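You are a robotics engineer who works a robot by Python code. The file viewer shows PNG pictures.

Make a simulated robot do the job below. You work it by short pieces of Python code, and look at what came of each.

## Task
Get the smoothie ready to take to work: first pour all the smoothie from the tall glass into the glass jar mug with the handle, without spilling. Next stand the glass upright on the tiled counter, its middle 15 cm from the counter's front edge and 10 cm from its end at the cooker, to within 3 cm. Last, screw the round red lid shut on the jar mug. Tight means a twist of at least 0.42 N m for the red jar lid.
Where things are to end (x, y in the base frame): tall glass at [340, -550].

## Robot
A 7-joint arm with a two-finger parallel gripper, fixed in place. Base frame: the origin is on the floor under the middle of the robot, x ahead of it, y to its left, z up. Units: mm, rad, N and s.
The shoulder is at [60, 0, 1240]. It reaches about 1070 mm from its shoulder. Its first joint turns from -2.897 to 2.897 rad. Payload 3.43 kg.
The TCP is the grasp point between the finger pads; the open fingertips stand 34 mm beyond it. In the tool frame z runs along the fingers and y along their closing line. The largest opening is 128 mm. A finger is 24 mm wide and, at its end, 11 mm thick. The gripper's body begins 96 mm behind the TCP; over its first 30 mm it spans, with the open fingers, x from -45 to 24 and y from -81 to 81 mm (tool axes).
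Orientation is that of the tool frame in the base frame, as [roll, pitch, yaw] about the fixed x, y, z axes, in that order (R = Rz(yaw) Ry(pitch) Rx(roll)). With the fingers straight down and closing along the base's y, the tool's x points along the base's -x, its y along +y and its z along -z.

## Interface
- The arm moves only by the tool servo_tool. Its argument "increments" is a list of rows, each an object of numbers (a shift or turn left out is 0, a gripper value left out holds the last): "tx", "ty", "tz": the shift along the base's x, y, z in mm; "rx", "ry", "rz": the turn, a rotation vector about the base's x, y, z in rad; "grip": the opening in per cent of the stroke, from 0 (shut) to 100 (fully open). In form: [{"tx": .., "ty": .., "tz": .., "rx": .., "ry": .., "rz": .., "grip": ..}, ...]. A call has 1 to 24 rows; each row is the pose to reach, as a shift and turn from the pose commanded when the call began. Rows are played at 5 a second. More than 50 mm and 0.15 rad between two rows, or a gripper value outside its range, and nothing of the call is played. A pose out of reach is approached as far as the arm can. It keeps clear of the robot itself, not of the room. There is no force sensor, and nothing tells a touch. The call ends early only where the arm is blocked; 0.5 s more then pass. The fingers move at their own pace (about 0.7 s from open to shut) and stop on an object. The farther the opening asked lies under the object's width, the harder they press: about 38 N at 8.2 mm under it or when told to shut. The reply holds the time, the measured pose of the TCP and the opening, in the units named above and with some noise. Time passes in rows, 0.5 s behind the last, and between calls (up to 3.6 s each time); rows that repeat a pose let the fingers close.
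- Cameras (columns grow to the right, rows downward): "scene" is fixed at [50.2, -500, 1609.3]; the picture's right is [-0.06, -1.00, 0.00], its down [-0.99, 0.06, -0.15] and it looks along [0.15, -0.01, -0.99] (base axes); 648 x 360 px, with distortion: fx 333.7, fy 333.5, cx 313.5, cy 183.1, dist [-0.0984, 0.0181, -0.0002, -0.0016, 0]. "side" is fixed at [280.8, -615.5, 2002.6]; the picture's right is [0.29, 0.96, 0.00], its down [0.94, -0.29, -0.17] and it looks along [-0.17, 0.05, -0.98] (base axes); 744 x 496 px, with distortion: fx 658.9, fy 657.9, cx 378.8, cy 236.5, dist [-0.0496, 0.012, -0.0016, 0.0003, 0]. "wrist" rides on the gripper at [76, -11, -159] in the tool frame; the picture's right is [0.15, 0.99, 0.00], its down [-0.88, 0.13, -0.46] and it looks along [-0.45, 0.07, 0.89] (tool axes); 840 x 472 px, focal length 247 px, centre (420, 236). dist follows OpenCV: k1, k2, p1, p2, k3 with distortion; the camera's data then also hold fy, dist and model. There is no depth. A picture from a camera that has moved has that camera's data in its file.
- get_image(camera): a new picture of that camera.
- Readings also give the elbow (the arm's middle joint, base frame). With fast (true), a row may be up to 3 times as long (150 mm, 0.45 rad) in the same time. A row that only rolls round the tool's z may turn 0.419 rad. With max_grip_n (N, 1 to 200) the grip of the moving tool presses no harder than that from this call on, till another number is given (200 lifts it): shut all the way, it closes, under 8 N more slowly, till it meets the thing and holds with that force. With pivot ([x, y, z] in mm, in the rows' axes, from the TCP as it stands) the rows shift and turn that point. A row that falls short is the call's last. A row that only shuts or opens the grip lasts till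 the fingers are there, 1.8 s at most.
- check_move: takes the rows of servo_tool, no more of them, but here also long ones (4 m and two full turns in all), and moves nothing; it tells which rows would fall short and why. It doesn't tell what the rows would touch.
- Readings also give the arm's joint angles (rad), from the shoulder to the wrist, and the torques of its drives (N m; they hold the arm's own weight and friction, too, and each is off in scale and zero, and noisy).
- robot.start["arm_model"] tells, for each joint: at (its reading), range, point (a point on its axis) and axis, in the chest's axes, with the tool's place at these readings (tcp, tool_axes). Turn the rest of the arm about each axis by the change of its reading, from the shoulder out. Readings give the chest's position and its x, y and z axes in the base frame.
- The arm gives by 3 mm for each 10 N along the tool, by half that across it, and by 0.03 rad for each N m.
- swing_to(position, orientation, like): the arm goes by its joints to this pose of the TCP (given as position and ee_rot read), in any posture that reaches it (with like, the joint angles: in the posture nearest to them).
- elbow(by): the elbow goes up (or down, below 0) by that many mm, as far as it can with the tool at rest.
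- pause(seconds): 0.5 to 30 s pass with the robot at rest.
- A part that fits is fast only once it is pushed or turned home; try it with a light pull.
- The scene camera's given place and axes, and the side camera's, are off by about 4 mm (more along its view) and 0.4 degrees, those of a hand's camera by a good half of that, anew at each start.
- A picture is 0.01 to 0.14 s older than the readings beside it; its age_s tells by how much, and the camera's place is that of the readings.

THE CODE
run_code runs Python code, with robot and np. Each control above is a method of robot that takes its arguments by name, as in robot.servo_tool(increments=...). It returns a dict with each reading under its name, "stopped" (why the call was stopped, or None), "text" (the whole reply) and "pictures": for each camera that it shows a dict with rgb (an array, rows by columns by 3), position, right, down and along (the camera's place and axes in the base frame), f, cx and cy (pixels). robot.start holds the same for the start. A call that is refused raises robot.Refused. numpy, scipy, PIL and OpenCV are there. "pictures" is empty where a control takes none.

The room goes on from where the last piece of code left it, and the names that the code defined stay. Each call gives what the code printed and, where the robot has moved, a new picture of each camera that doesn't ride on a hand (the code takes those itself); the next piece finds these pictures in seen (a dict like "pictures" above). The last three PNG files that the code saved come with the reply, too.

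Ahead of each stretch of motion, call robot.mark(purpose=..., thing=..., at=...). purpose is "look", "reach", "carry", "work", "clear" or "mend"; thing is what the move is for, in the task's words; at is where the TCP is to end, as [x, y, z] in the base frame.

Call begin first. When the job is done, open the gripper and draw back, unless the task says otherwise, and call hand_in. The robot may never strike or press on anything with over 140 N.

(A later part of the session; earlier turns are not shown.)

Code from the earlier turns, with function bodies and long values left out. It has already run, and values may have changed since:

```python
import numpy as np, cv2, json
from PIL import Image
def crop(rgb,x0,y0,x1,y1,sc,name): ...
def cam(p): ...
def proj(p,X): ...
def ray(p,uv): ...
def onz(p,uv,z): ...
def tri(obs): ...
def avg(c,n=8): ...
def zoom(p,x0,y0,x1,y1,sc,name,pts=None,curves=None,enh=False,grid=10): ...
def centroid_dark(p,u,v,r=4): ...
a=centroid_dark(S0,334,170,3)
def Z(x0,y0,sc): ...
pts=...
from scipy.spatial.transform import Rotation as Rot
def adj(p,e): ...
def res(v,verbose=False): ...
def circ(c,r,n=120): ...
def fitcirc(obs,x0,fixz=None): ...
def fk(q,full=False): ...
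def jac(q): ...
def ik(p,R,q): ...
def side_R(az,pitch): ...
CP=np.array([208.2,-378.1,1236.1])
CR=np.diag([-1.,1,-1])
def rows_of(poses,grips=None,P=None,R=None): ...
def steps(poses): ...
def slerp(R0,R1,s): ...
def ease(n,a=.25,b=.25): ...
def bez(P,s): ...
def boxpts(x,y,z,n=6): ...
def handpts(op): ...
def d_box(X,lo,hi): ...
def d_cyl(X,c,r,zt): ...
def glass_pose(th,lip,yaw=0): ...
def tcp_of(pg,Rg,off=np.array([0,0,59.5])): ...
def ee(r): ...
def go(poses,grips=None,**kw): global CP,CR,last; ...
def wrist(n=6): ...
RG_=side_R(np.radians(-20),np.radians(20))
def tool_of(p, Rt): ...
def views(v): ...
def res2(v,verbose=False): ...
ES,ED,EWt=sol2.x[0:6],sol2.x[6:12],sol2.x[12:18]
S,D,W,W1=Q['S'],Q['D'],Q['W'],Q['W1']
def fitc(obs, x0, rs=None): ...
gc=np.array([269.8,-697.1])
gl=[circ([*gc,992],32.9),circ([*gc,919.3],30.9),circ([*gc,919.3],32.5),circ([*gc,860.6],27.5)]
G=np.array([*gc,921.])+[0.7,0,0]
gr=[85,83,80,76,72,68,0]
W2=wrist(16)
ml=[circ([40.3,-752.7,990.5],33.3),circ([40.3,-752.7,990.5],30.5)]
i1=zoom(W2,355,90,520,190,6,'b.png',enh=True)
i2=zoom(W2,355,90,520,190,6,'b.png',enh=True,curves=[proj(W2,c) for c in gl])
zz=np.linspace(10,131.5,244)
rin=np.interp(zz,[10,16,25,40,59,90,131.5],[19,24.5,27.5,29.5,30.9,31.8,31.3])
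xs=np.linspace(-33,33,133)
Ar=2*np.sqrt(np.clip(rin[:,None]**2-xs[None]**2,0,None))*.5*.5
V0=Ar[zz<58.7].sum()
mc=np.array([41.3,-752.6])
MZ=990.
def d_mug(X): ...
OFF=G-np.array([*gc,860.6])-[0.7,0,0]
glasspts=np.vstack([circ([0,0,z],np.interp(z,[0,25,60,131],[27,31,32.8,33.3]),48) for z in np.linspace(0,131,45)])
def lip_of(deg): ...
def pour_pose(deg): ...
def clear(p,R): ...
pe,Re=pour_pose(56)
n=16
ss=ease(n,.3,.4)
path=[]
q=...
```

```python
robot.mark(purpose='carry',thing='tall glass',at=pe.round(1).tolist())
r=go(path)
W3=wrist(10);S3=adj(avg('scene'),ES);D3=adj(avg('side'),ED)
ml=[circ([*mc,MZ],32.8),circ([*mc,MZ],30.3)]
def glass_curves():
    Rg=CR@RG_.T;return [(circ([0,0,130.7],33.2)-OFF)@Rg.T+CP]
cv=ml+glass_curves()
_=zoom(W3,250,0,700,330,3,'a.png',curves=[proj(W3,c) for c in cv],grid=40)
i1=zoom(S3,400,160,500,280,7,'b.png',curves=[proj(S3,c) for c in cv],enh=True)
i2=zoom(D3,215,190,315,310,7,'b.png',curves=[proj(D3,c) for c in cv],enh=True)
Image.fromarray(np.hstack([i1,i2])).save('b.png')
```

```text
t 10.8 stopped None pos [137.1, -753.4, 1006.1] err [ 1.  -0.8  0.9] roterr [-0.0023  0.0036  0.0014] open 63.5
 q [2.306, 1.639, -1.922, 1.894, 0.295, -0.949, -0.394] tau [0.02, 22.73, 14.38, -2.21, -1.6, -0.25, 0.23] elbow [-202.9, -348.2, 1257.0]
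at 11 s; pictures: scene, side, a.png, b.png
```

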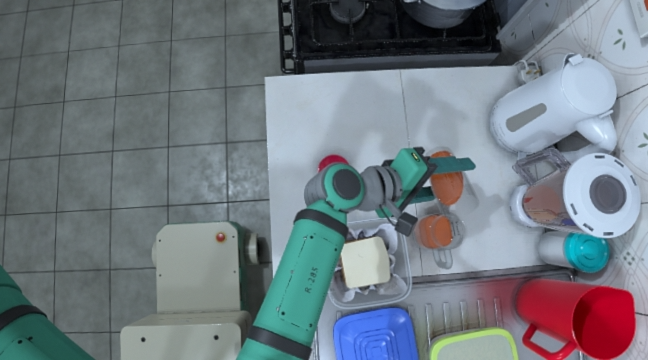

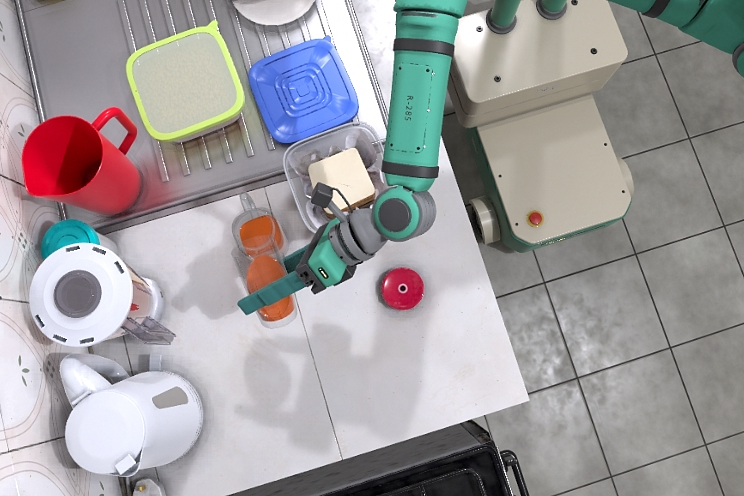

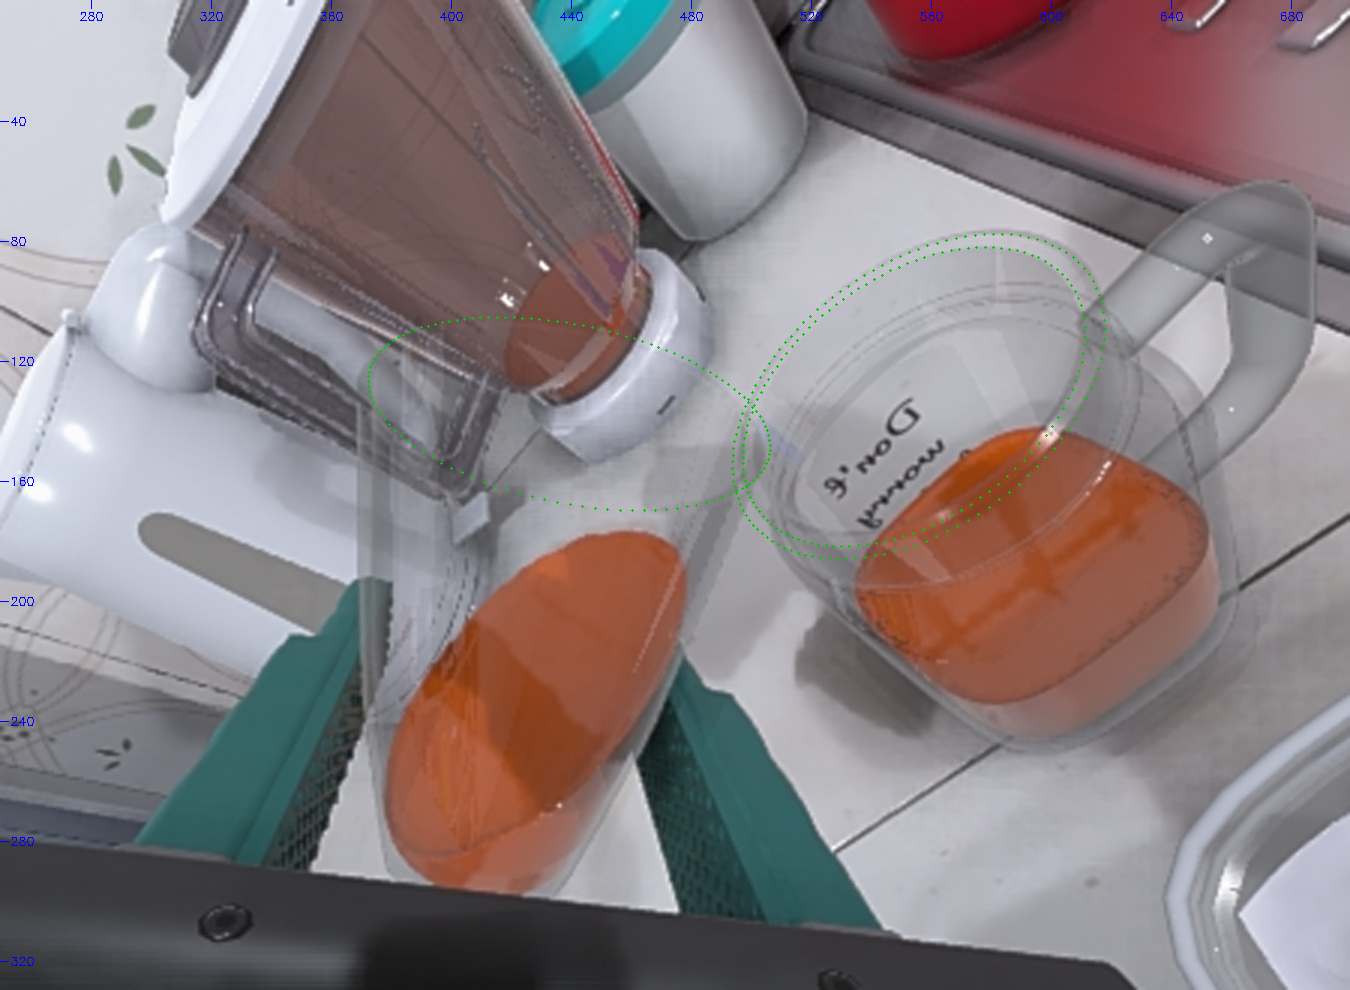

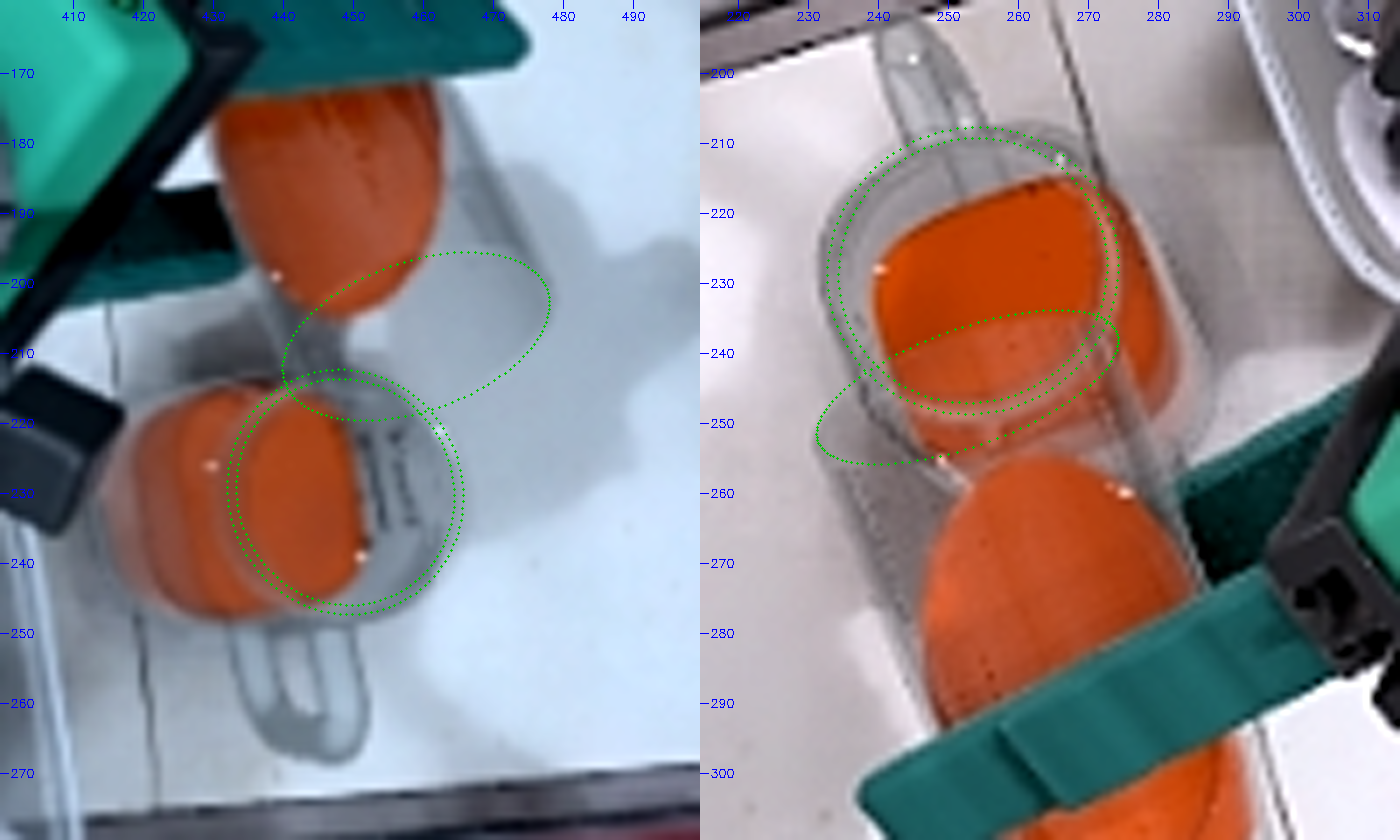

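```python
degs=np.interp(np.arange(1,25),[0,1,2,3,4,5,23,24],[56,57.5,60.3,63,65.2,66.8,91,92])
path=[pour_pose(d) for d in degs];print(steps(path))
robot.mark(purpose='work',thing='pour the smoothie into the glass jar mug',at=path[-1][0].round(1).tolist())
r=go(path)
W4=wrist(1)
_=zoom(W4,250,0,760,380,3,'a.png',grid=40)
```

```text
(array([1. , 2. , 2. , 1.7, 1.4, 1.4, 1.4, 1.4, 1.4, 1.4, 1.4, 1.4, 1.4,
       1.4, 1.5, 1.7, 1.7, 1.7, 1.7, 1.7, 1.7, 1.8, 1.8, 1.3]), array([0.026, 0.049, 0.047, 0.038, 0.028, 0.023, 0.023, 0.023, 0.023,
       0.023, 0.023, 0.023, 0.023, 0.023, 0.023, 0.023, 0.023, 0.023,
       0.023, 0.023, 0.023, 0.023, 0.023, 0.017]))
t 16.4 stopped None pos [120.9, -753.2, 1038.1] err [ 0.1 -0.6 -0.9] roterr [-0.0028 -0.0007 -0.0029] open 63.1
 q [2.517, 1.384, -1.716, 1.894, 0.211, -0.625, -0.161] tau [0.01, 20.58, 15.05, 1.32, -1.09, 0.73, 0.23] elbow [-260.4, -283.8, 1153.7]
at 17 s; pictures: scene, side, a.png
```

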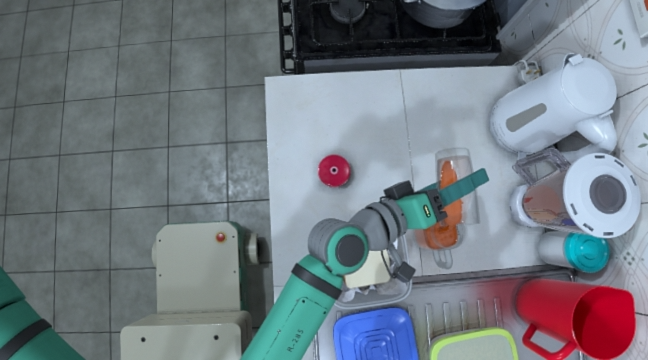

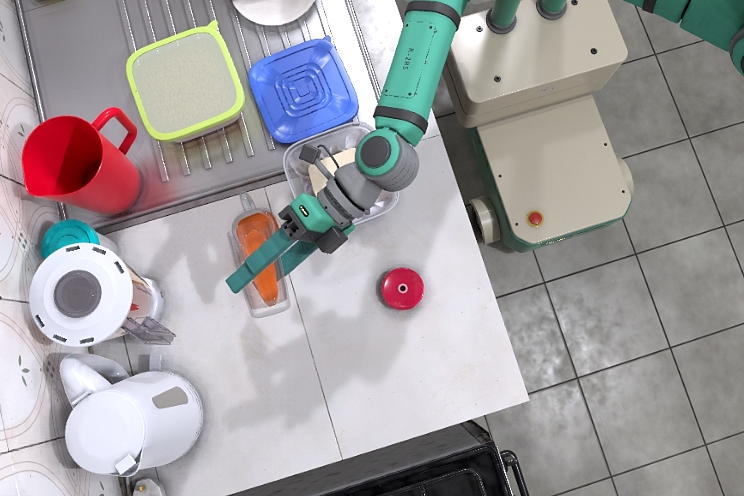

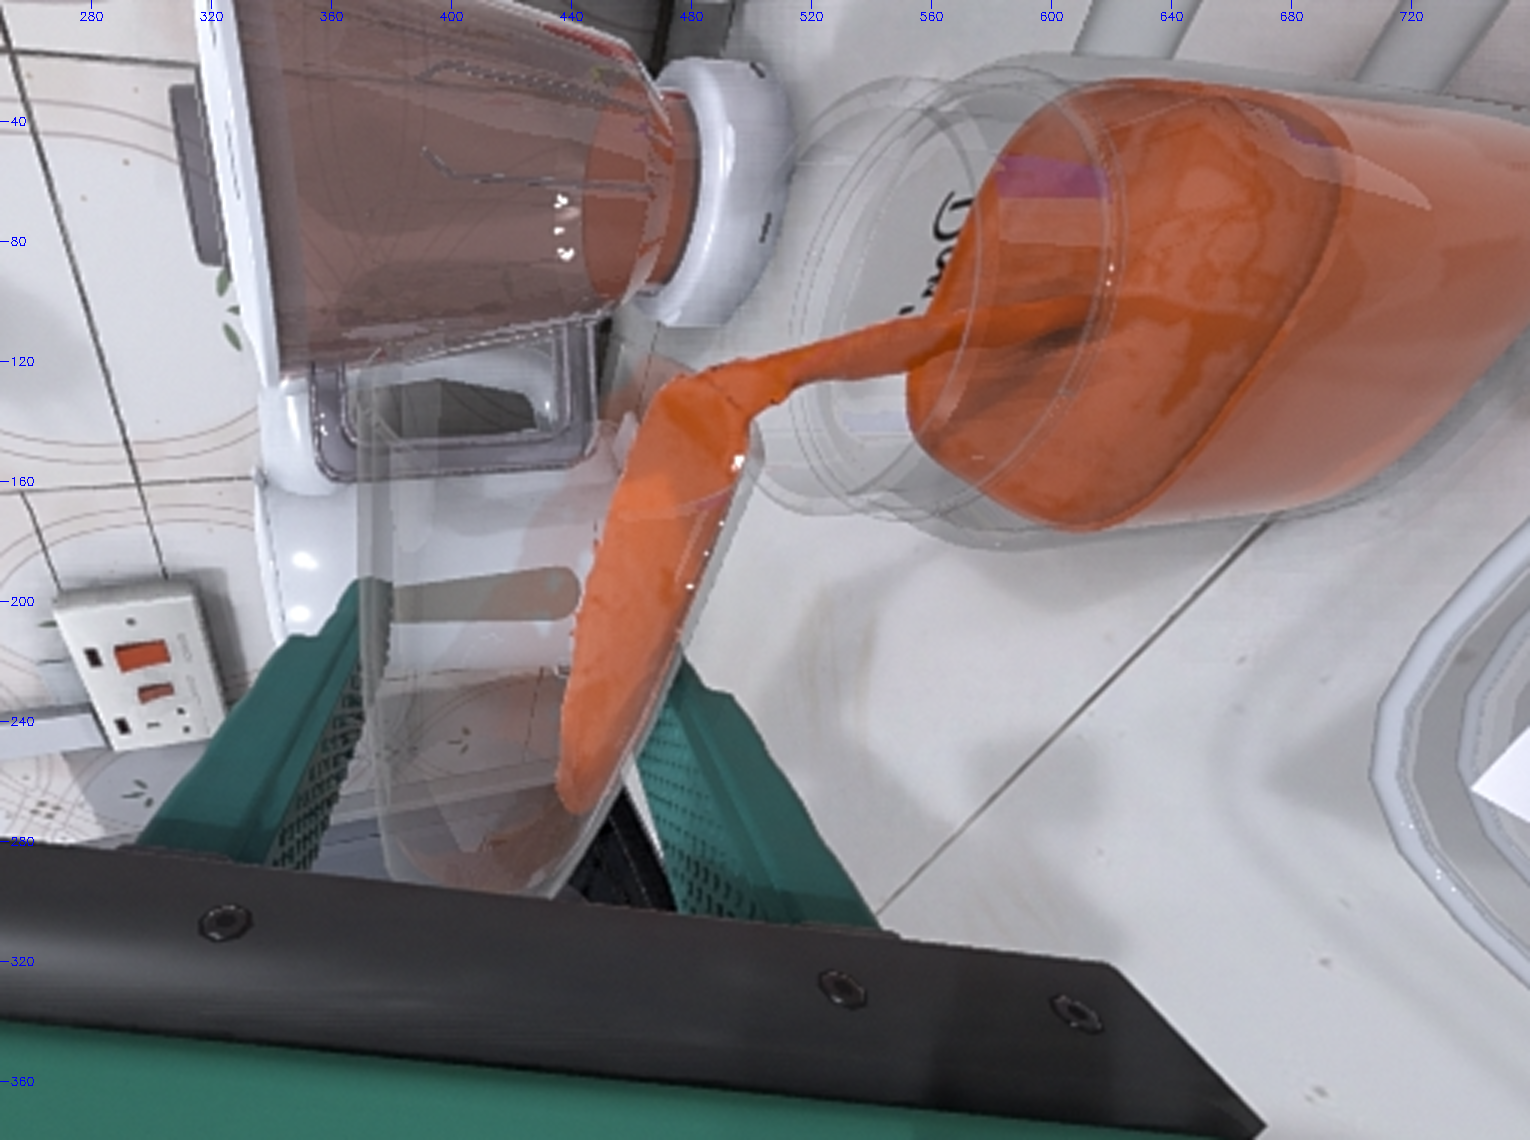

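```python
degs=92+30*ease(14,.25,.3)
path=[pour_pose(d) for d in degs];print(steps(path))
robot.mark(purpose='work',thing='pour the smoothie into the glass jar mug',at=path[-1][0].round(1).tolist())
r=go(path)
W5=wrist(1)
_=zoom(W5,250,0,760,380,2,'a.png',grid=40)
r=robot.pause(seconds=2.0);print(r['time'])
W6=wrist(1)
_=zoom(W6,250,0,760,380,3,'b.png',grid=40)
```

```text
(array([0.6, 1.7, 3.3, 4.2, 4.2, 4.3, 4.3, 4.3, 4.3, 4.3, 4. , 2.9, 1.5,
       0.6]), array([0.008, 0.023, 0.041, 0.049, 0.05 , 0.05 , 0.05 , 0.05 , 0.05 ,
       0.05 , 0.046, 0.034, 0.018, 0.007]))
t 19.8 stopped None pos [89.5, -752.2, 1070.8] err [-0.2  0.4  0.6] roterr [ 0.0008  0.0003 -0.001 ] open 63.1
 q [2.632, 1.141, -1.557, 1.857, 0.244, -0.36, -0.017] tau [-0.28, 19.64, 13.71, 4.68, -0.52, 1.4, 0.23] elbow [-265.1, -226.0, 1056.4]
22.7
at 23 s; pictures: scene, side, a.png, b.png
```

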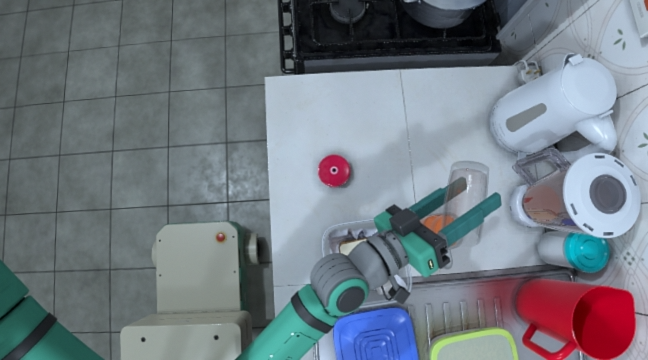

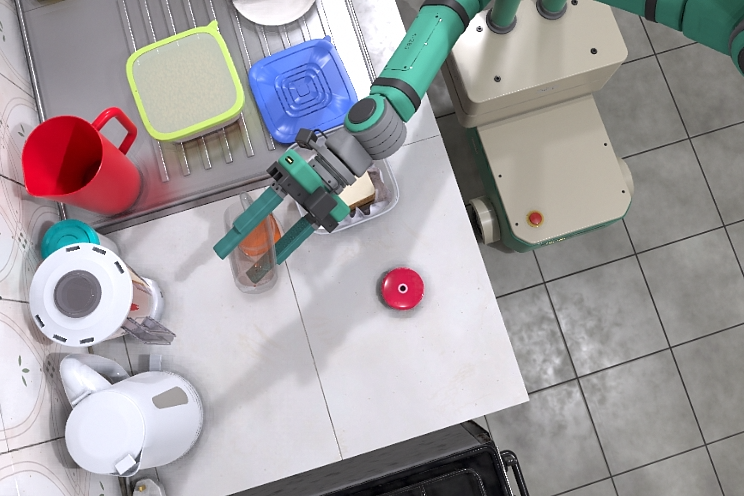

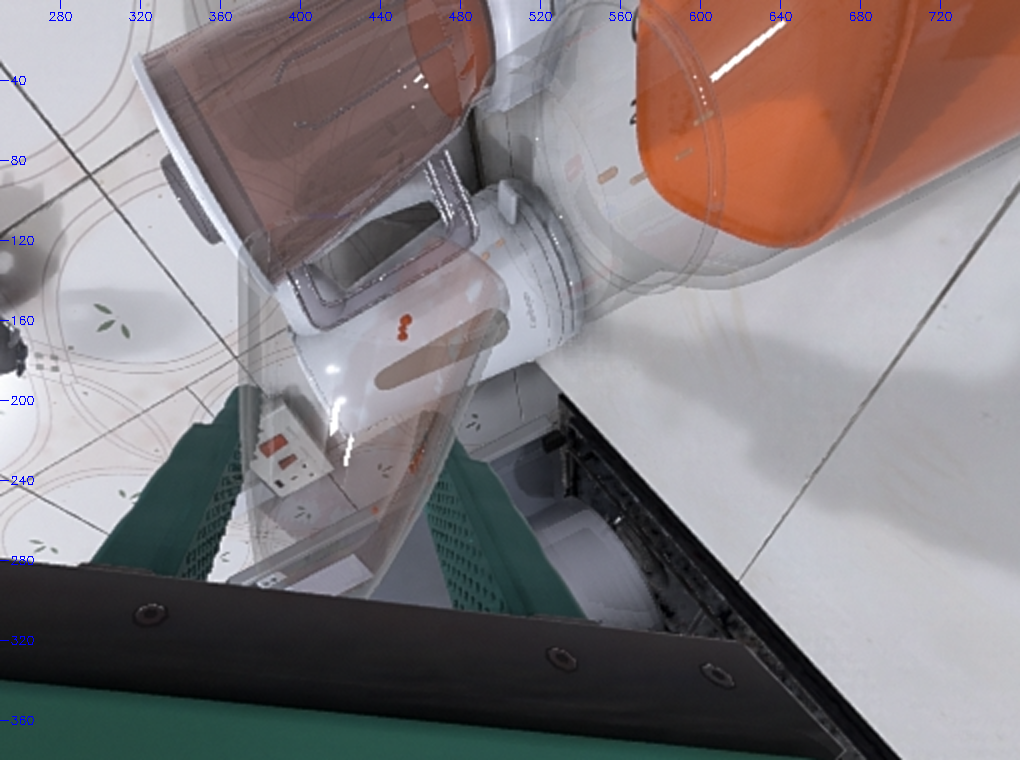

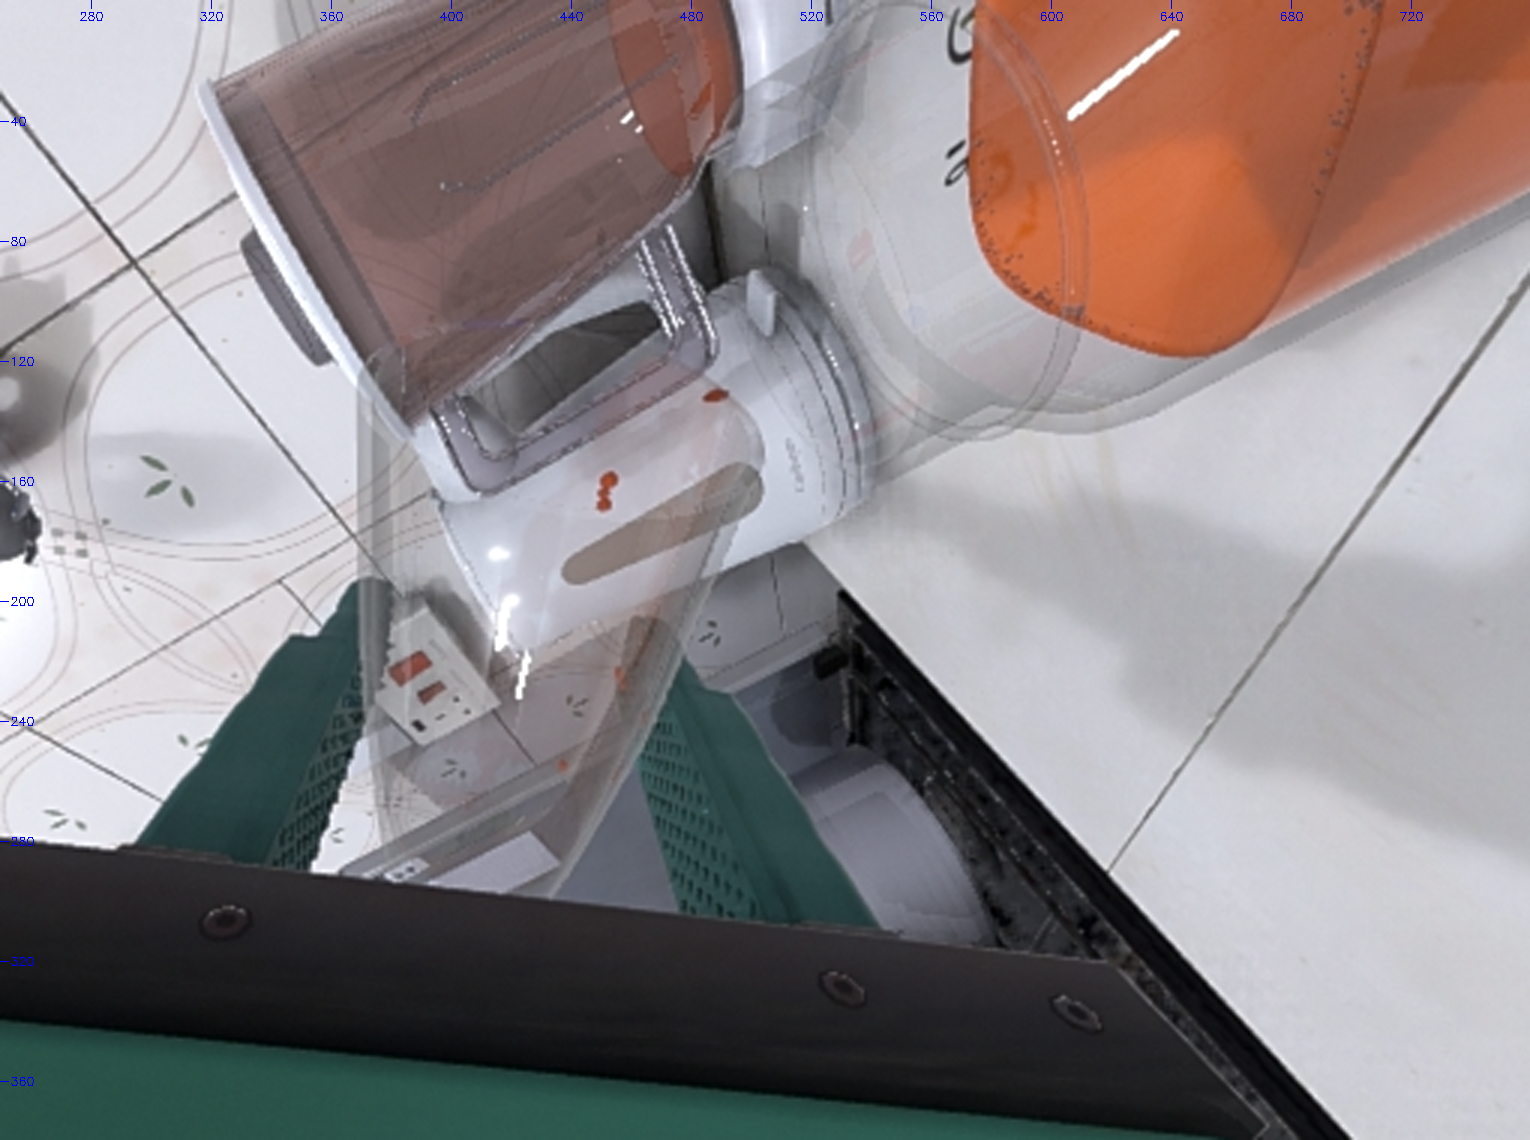

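```python
W7=wrist(6)
_=zoom(W7,340,60,640,310,4,'a.png',grid=40)
T=np.array([338.,-551.])
AZ=np.radians(-5);RP=side_R(AZ,np.radians(20));PP=np.array([*T,921.0])
def ret_path(n1=24):
    # key poses: back about the lip, then to the place
    out=[pour_pose(d) for d in 122-np.cumsum([2,5,7.5,8,8,8,8,8])]   # to 67.5
    p0,R0=out[-1];d0=67.5
    end=PP+[0,0,6]
    n=16;ss=ease(n,0,.45)
    for i,s in enumerate(ss):
        u=min(1,(i+1)/11);deg=d0*(1-(1.3*u-.3*u**4.33))
        Rr=Rot.from_rotvec([0,0,(AZ-np.radians(-20))*s]).as_matrix()@Rot.from_rotvec([0,-np.radians(deg),0]).as_matrix()@RG_
        out.append((bez([p0,p0+[55,5,0],end+[-15,-35,95],end+[0,0,45],end],s),Rr))
    return out
path=ret_path();print(steps(path))
q=np.array(last['joint angles'])
for p,R in path:
    q=ik(p,R,q);print(p.round(),q.round(2),*clear(p,R))
qP=q.copy()
print(robot.check_move(increments=rows_of(path))['text'])
def down_R(yaw): # yaw: direction of the tool's x (camera side) in the base
    x=np.array([np.cos(yaw),np.sin(yaw),0]);z=np.array([0,0,-1.]);return np.c_[x,np.cross(z,x),z]
LC=np.array([190.7,-550.9])
for yaw in (-90,-60,-30):
    q=qP.copy();Rd=down_R(np.radians(yaw))
    for s in np.linspace(0,1,21)[1:]:
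        q=ik(bez([PP,PP+[0,70,60],[*LC,1100],[*LC,897]],s),slerp(RP,Rd,min(1,s*1.25)),q)
        if yaw==-60:print('   ',q.round(2))
    print(yaw,'lid',q.round(2),fk(q,True)[2][3].round())
    for s in np.linspace(0,1,11)[1:]: q=ik(bez([[*LC,897],[*LC,1050],[*mc,1100],[*mc,1020]],s),Rd,q)
    print(yaw,'mug',q.round(2),fk(q,True)[2][3].round())
```

```text
(array([ 3. ,  7.5, 11.2, 11.9, 11.3, 10.4,  9.3,  8.3, 21. , 28.1, 33. ,
       35.4, 35.5, 33.9, 30.8, 27. , 22.8, 18.6, 14.4, 10.8,  7.7,  4.9,
        2.8,  1.6]), array([0.035, 0.087, 0.131, 0.14 , 0.14 , 0.14 , 0.14 , 0.14 , 0.141,
       0.141, 0.14 , 0.138, 0.134, 0.127, 0.117, 0.102, 0.083, 0.057,
       0.027, 0.015, 0.011, 0.007, 0.004, 0.002]))
[  92. -753. 1069.] [ 2.63  1.16 -1.57  1.86  0.24 -0.38 -0.03] {'fing': (44, 73), 'body': (70, 42), 'cam': (91, 63), 'wrist': (120, 56), 'glass': (14, 75)} 144
[  98. -753. 1064.] [ 2.61  1.2  -1.59  1.87  0.23 -0.42 -0.05] {'fing': (42, 70), 'body': (70, 42), 'cam': (94, 71), 'wrist': (122, 60), 'glass': (14, 75)} 144
[ 107. -753. 1057.] [ 2.58  1.26 -1.63  1.88  0.22 -0.49 -0.09] {'fing': (39, 64), 'body': (70, 42), 'cam': (99, 82), 'wrist': (124, 66), 'glass': (14, 75)} 143
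[ 115. -753. 1048.] [ 2.55  1.33 -1.67  1.89  0.22 -0.56 -0.12] {'fing': (37, 59), 'body': (70, 43), 'cam': (104, 94), 'wrist': (126, 72), 'glass': (13, 75)} 143
[ 121. -753. 1038.] [ 2.51  1.39 -1.72  1.9   0.22 -0.63 -0.17] {'fing': (36, 53), 'body': (70, 41), 'cam': (107, 106), 'wrist': (127, 79), 'glass': (13, 75)} 143
[ 126. -753. 1030.] [ 2.47  1.45 -1.76  1.9   0.23 -0.7  -0.21] {'fing': (32, 49), 'body': (70, 40), 'cam': (110, 118), 'wrist': (128, 86), 'glass': (12, 74)} 134
[ 130. -753. 1021.] [ 2.43  1.51 -1.81  1.9   0.24 -0.77 -0.26] {'fing': (28, 45), 'body': (70, 39), 'cam': (114, 122), 'wrist': (130, 85), 'glass': (11, 72)} 119
[ 133. -753. 1013.] [ 2.38  1.57 -1.86  1.9   0.26 -0.84 -0.31] {'fing': (24, 43), 'body': (70, 37), 'cam': (118, 126), 'wrist': (132, 84), 'glass': (10, 70)} 105
[ 153. -746. 1013.] [ 2.31  1.63 -1.9   1.91  0.29 -0.93 -0.36] {'fing': (40, 55), 'body': (80, 49), 'cam': (132, 137), 'wrist': (143, 95), 'glass': (26, 78)} 99
[ 176. -731. 1014.] [ 2.24  1.68 -1.93  1.95  0.32 -1.04 -0.41] {'fing': (59, 73), 'body': (99, 65), 'cam': (155, 150), 'wrist': (164, 110), 'glass': (49, 89)} 94
[ 202. -710. 1013.] [ 2.16  1.73 -1.97  1.99  0.35 -1.16 -0.46] {'fing': (83, 91), 'body': (127, 86), 'cam': (186, 169), 'wrist': (194, 129), 'glass': (79, 105)} 90
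[ 227. -685. 1011.] [ 2.07  1.76 -2.01  2.03  0.39 -1.28 -0.51] {'fing': (108, 113), 'body': (159, 107), 'cam': (221, 190), 'wrist': (228, 150), 'glass': (114, 128)} 86
[ 252. -660. 1008.] [ 1.98  1.78 -2.04  2.06  0.42 -1.4  -0.56] {'fing': (133, 134), 'body': (192, 129), 'cam': (258, 212), 'wrist': (261, 171), 'glass': (147, 151)} 82
[ 274. -635. 1003.] [ 1.89  1.79 -2.08  2.08  0.45 -1.51 -0.6 ] {'fing': (159, 154), 'body': (225, 149), 'cam': (292, 233), 'wrist': (294, 193), 'glass': (178, 173)} 77
[ 294. -612.  996.] [ 1.8   1.79 -2.12  2.09  0.47 -1.61 -0.64] {'fing': (184, 172), 'body': (254, 165), 'cam': (323, 251), 'wrist': (324, 214), 'glass': (206, 191)} 71
[ 310. -592.  988.] [ 1.72  1.78 -2.16  2.09  0.49 -1.69 -0.67] {'fing': (206, 187), 'body': (278, 179), 'cam': (349, 267), 'wrist': (350, 232), 'glass': (230, 205)} 63
[ 322. -576.  977.] [ 1.66  1.77 -2.19  2.09  0.49 -1.75 -0.7 ] {'fing': (224, 197), 'body': (297, 190), 'cam': (369, 279), 'wrist': (369, 246), 'glass': (248, 216)} 54
[ 330. -564.  965.] [ 1.61  1.75 -2.22  2.08  0.49 -1.79 -0.71] {'fing': (237, 204), 'body': (310, 197), 'cam': (382, 286), 'wrist': (382, 253), 'glass': (261, 223)} 44
[ 335. -557.  954.] [ 1.59  1.73 -2.25  2.08  0.47 -1.8  -0.71] {'fing': (244, 208), 'body': (315, 200), 'cam': (387, 287), 'wrist': (386, 256), 'glass': (269, 227)} 33
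[ 337. -553.  944.] [ 1.58  1.71 -2.26  2.08  0.45 -1.8  -0.7 ] {'fing': (248, 210), 'body': (317, 200), 'cam': (387, 285), 'wrist': (386, 255), 'glass': (273, 229)} 23
[ 338. -552.  936.] [ 1.58  1.7  -2.28  2.07  0.43 -1.8  -0.7 ] {'fing': (250, 210), 'body': (317, 199), 'cam': (385, 282), 'wrist': (385, 253), 'glass': (274, 230)} 15
[ 338. -551.  931.] [ 1.57  1.7  -2.28  2.07  0.42 -1.79 -0.69] {'fing': (250, 210), 'body': (316, 198), 'cam': (384, 280), 'wrist': (383, 252), 'glass': (275, 230)} 10
[ 338. -551.  929.] [ 1.57  1.69 -2.29  2.07  0.42 -1.79 -0.69] {'fing': (250, 209), 'body': (316, 197), 'cam': (383, 279), 'wrist': (383, 250), 'glass': (275, 230)} 8
[ 338. -551.  927.] [ 1.57  1.69 -2.29  2.07  0.41 -1.79 -0.69] {'fing': (250, 209), 'body': (315, 197), 'cam': (383, 278), 'wrist': (382, 250), 'glass': (275, 230)} 6
every row is in reach
-90 lid [ 2.11  1.73 -1.94  1.8   1.65 -1.17 -1.93] [-130. -389. 1294.]
-90 mug [ 2.06  1.75 -1.82  1.03  1.85 -1.45 -2.64] [-108. -397. 1307.]
    [ 1.6   1.72 -2.26  2.12  0.46 -1.73 -0.73]
    [ 1.64  1.77 -2.23  2.16  0.52 -1.66 -0.78]
    [ 1.68  1.81 -2.19  2.2   0.58 -1.58 -0.84]
    [ 1.73  1.86 -2.15  2.23  0.65 -1.49 -0.91]
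    [ 1.78  1.91 -2.11  2.25  0.73 -1.4  -0.99]
    [ 1.83  1.95 -2.07  2.25  0.81 -1.3  -1.08]
    [ 1.88  2.   -2.04  2.25  0.91 -1.21 -1.18]
    [ 1.93  2.04 -2.02  2.23  1.02 -1.11 -1.3 ]
    [ 1.97  2.07 -2.    2.21  1.14 -1.03 -1.44]
    [ 2.01  2.1  -1.99  2.17  1.27 -0.97 -1.59]
    [ 2.04  2.11 -1.98  2.13  1.41 -0.93 -1.76]
    [ 2.06  2.11 -1.98  2.08  1.54 -0.92 -1.94]
    [ 2.07  2.09 -1.97  2.03  1.66 -0.94 -2.1 ]
    [ 2.08  2.06 -1.97  1.97  1.76 -0.98 -2.25]
    [ 2.08  2.02 -1.97  1.9   1.84 -1.04 -2.38]
    [ 2.07  1.98 -1.98  1.84  1.9  -1.1  -2.49]
    [ 2.07  1.96 -2.    1.83  1.88 -1.08 -2.5 ]
    [ 2.07  1.93 -2.03  1.83  1.85 -1.06 -2.49]
    [ 2.06  1.9  -2.06  1.82  1.81 -1.04 -2.49]
    [ 2.05  1.86 -2.09  1.8   1.77 -1.01 -2.47]
-60 lid [ 2.05  1.86 -2.09  1.8   1.77 -1.01 -2.47] [-101. -391. 1346.]
-60 mug [ 2.04  1.82 -1.97  1.03  2.   -1.37 -3.2 ] [ -98. -396. 1332.]
-30 lid [ 1.96  1.99 -2.26  1.8   1.92 -0.85 -3.05] [ -64. -390. 1392.]
-30 mug [ 2.    1.89 -2.13  1.03  2.15 -1.29 -3.76] [ -84. -396. 1355.]
at 23 s; pictures: scene, side, a.png
```

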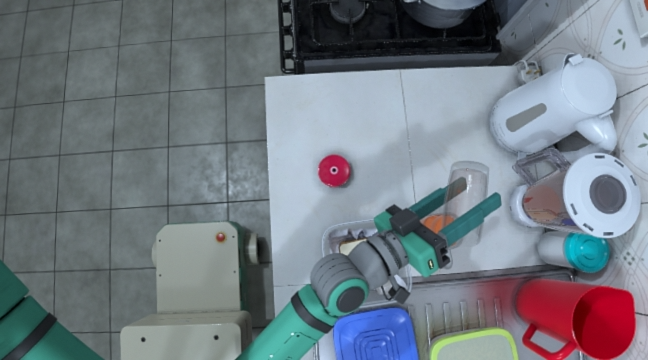

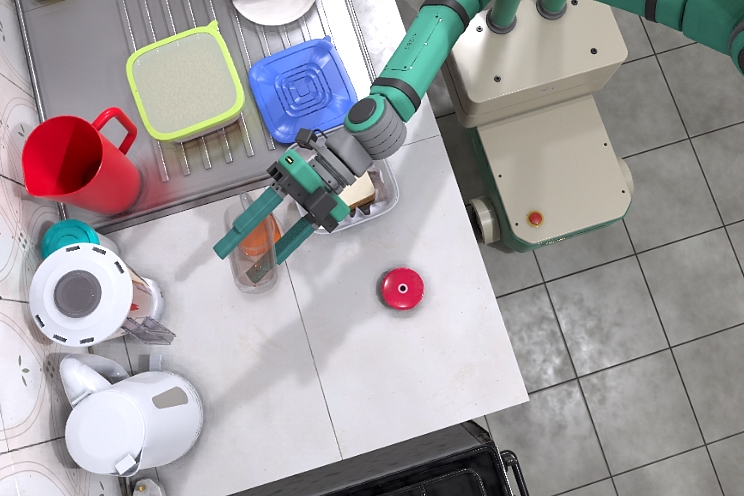

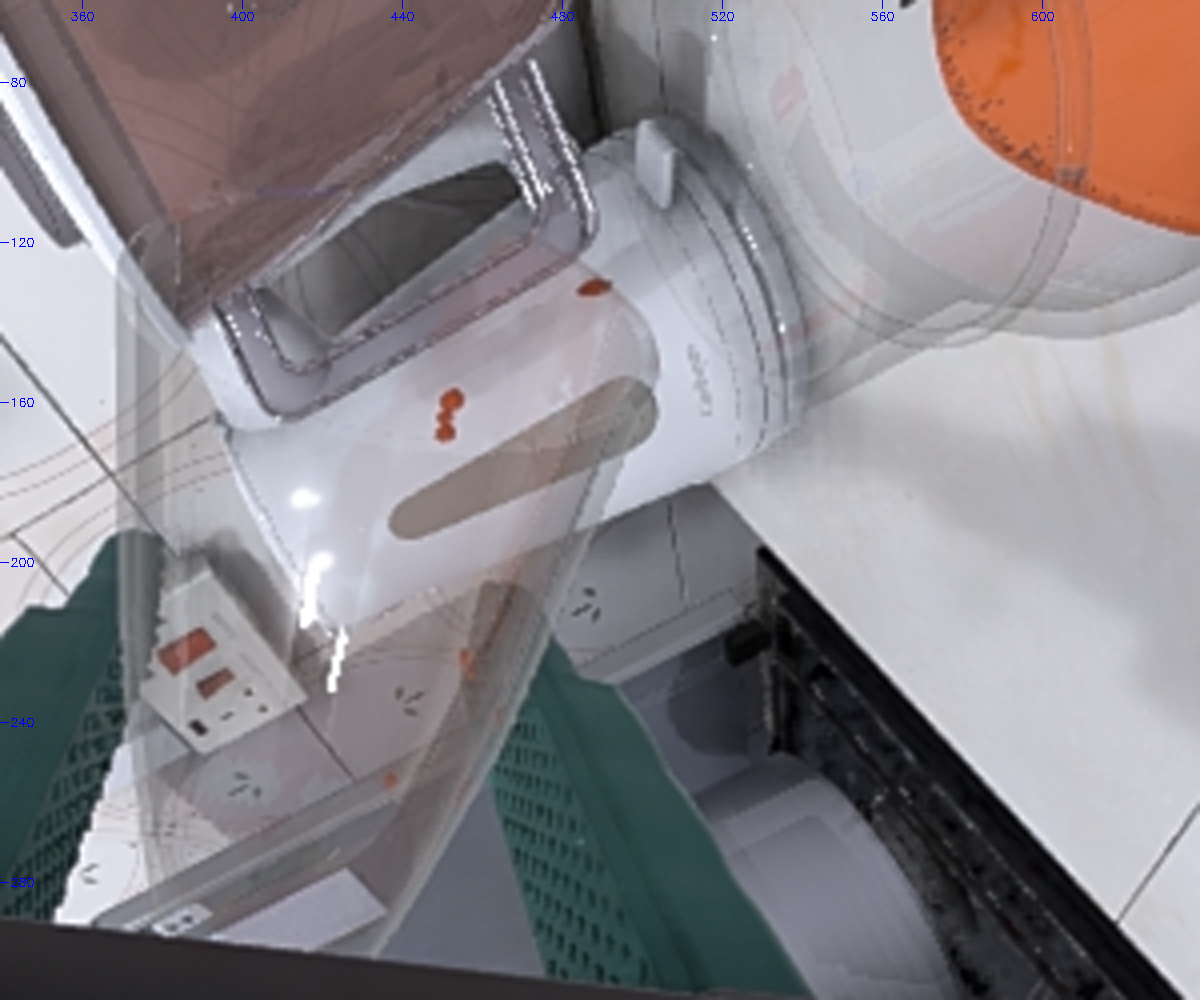

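```python
AZ=np.radians(-3);RP=side_R(AZ,np.radians(20));PP=np.array([338.3,-551.,920.6])
def ret_path():
    out=[pour_pose(d) for d in 122-np.cumsum([2.5,5.5,8,8,8,8,8,8])]
    p0,R0=out[-1];d0=66.;end=PP
    n=16;ss=ease(n,0,.5)
    for i,s in enumerate(ss):
        u=min(1,(i+1)/11);deg=d0*(1-(1.3*u-.3*u**4.33))
        Rr=Rot.from_rotvec([0,0,(AZ-np.radians(-20))*min(1,s/.9)]).as_matrix()@Rot.from_rotvec([0,-np.radians(deg),0]).as_matrix()@RG_
        out.append((bez([p0,p0+[40,0,0],end+[-15,-45,100],end+[0,0,45],end],s),Rr))
    return out
path=ret_path();print(steps(path));print([clear(*a)[1] for a in path],min(clear(*a)[0]['glass'][0] for a in path))
robot.mark(purpose='carry',thing='tall glass',at=PP.tolist())
r=go(path)
W8=wrist(6);D8=adj(avg('side'),ED);S8=adj(avg('scene'),ES)
gl2=[circ([*T,991],33.2),circ([*T,860.6],27.5)]
_=zoom(W8,200,0,840,330,2,'a.png',curves=[proj(W8,c) for c in gl2+ml],grid=40)
```

```text
(array([ 3.8,  8.3, 12. , 11.9, 11. , 10.3,  8.9,  8.2, 17.6, 26.8, 33. ,
       36.2, 36.9, 35.4, 32.3, 28.3, 23.7, 18.6, 14. , 10.2,  7. ,  4.5,
        2.6,  1.6]), array([0.044, 0.096, 0.14 , 0.14 , 0.14 , 0.14 , 0.14 , 0.14 , 0.139,
       0.139, 0.138, 0.136, 0.132, 0.125, 0.115, 0.101, 0.083, 0.058,
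       0.029, 0.012, 0.   , 0.   , 0.   , 0.   ]))
[144, 143, 143, 142, 143, 132, 116, 102, 97, 92, 88, 84, 79, 73, 65, 57, 47, 35, 25, 15, 8, 4, 1, 0] 10
t 27.8 stopped None pos [337.9, -551.7, 921.7] err [-0.4 -0.7  1.1] roterr [-0.0002  0.0009  0.0007] open 63.1
 q [1.583, 1.686, -2.307, 2.075, 0.374, -1.765, -0.7] tau [0.7, 20.96, 8.98, -1.08, -1.13, -1.31, 0.25] elbow [83.4, -435.4, 1261.3]
at 29 s; pictures: scene, side, a.png
```

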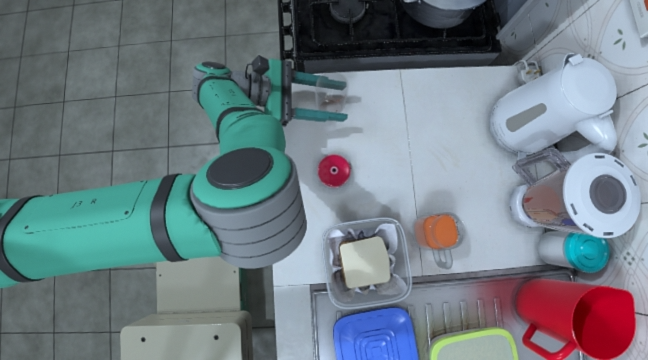

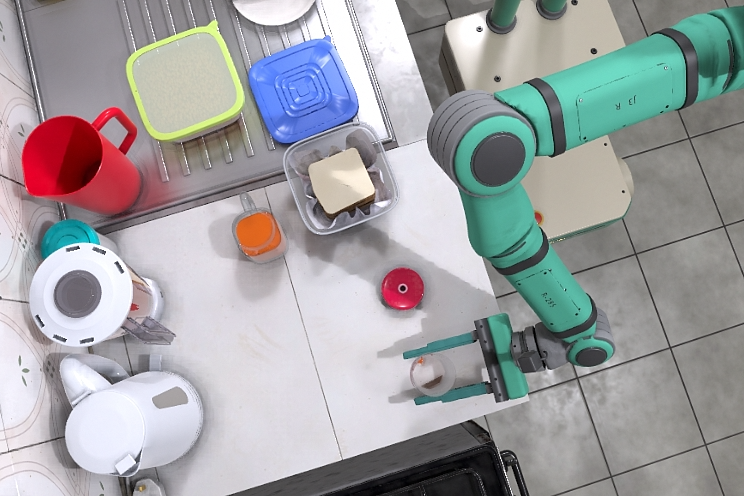

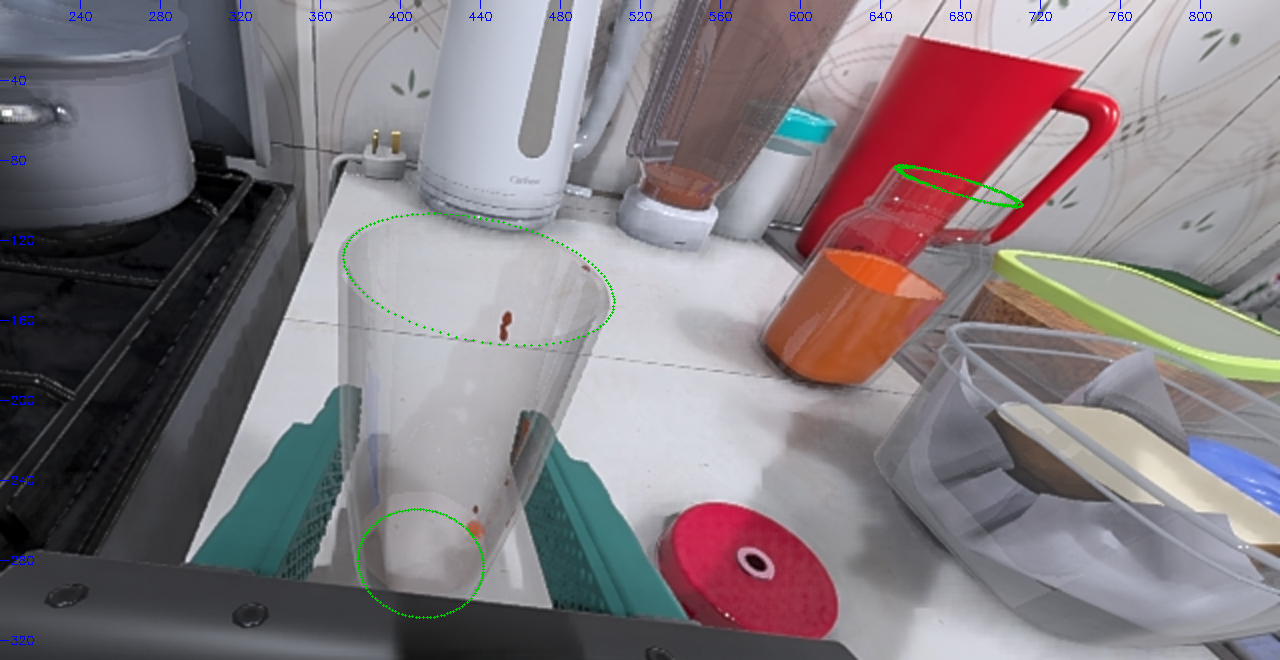

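```python
W8=wrist(12)
hw=centroid_dark(W8,578,281,7);print(hw)
print(tri([(S,a if False else pts['hole']['S']),(D,pts['hole']['D']),(W,pts['hole']['W']),(W8,hw)]))
ll=[circ([*LC,876],36),circ([*LC,860.6],36)]
_=zoom(W8,515,240,635,330,9,'a.png',curves=[proj(W8,c) for c in ll],enh=True)
_=zoom(W3,480,60,660,215,7,'b.png',enh=True)
_=zoom(W4,470,10,660,190,6,'c.png',enh=True)
```

```text
(np.float64(577.2645099070664), np.float64(281.04892162019985))
(array([ 190.76709535, -550.99082399,  877.55968235]), [0.0, 0.1, 0.1, 0.2])
at 29 s; pictures: a.png, b.png, c.png
```

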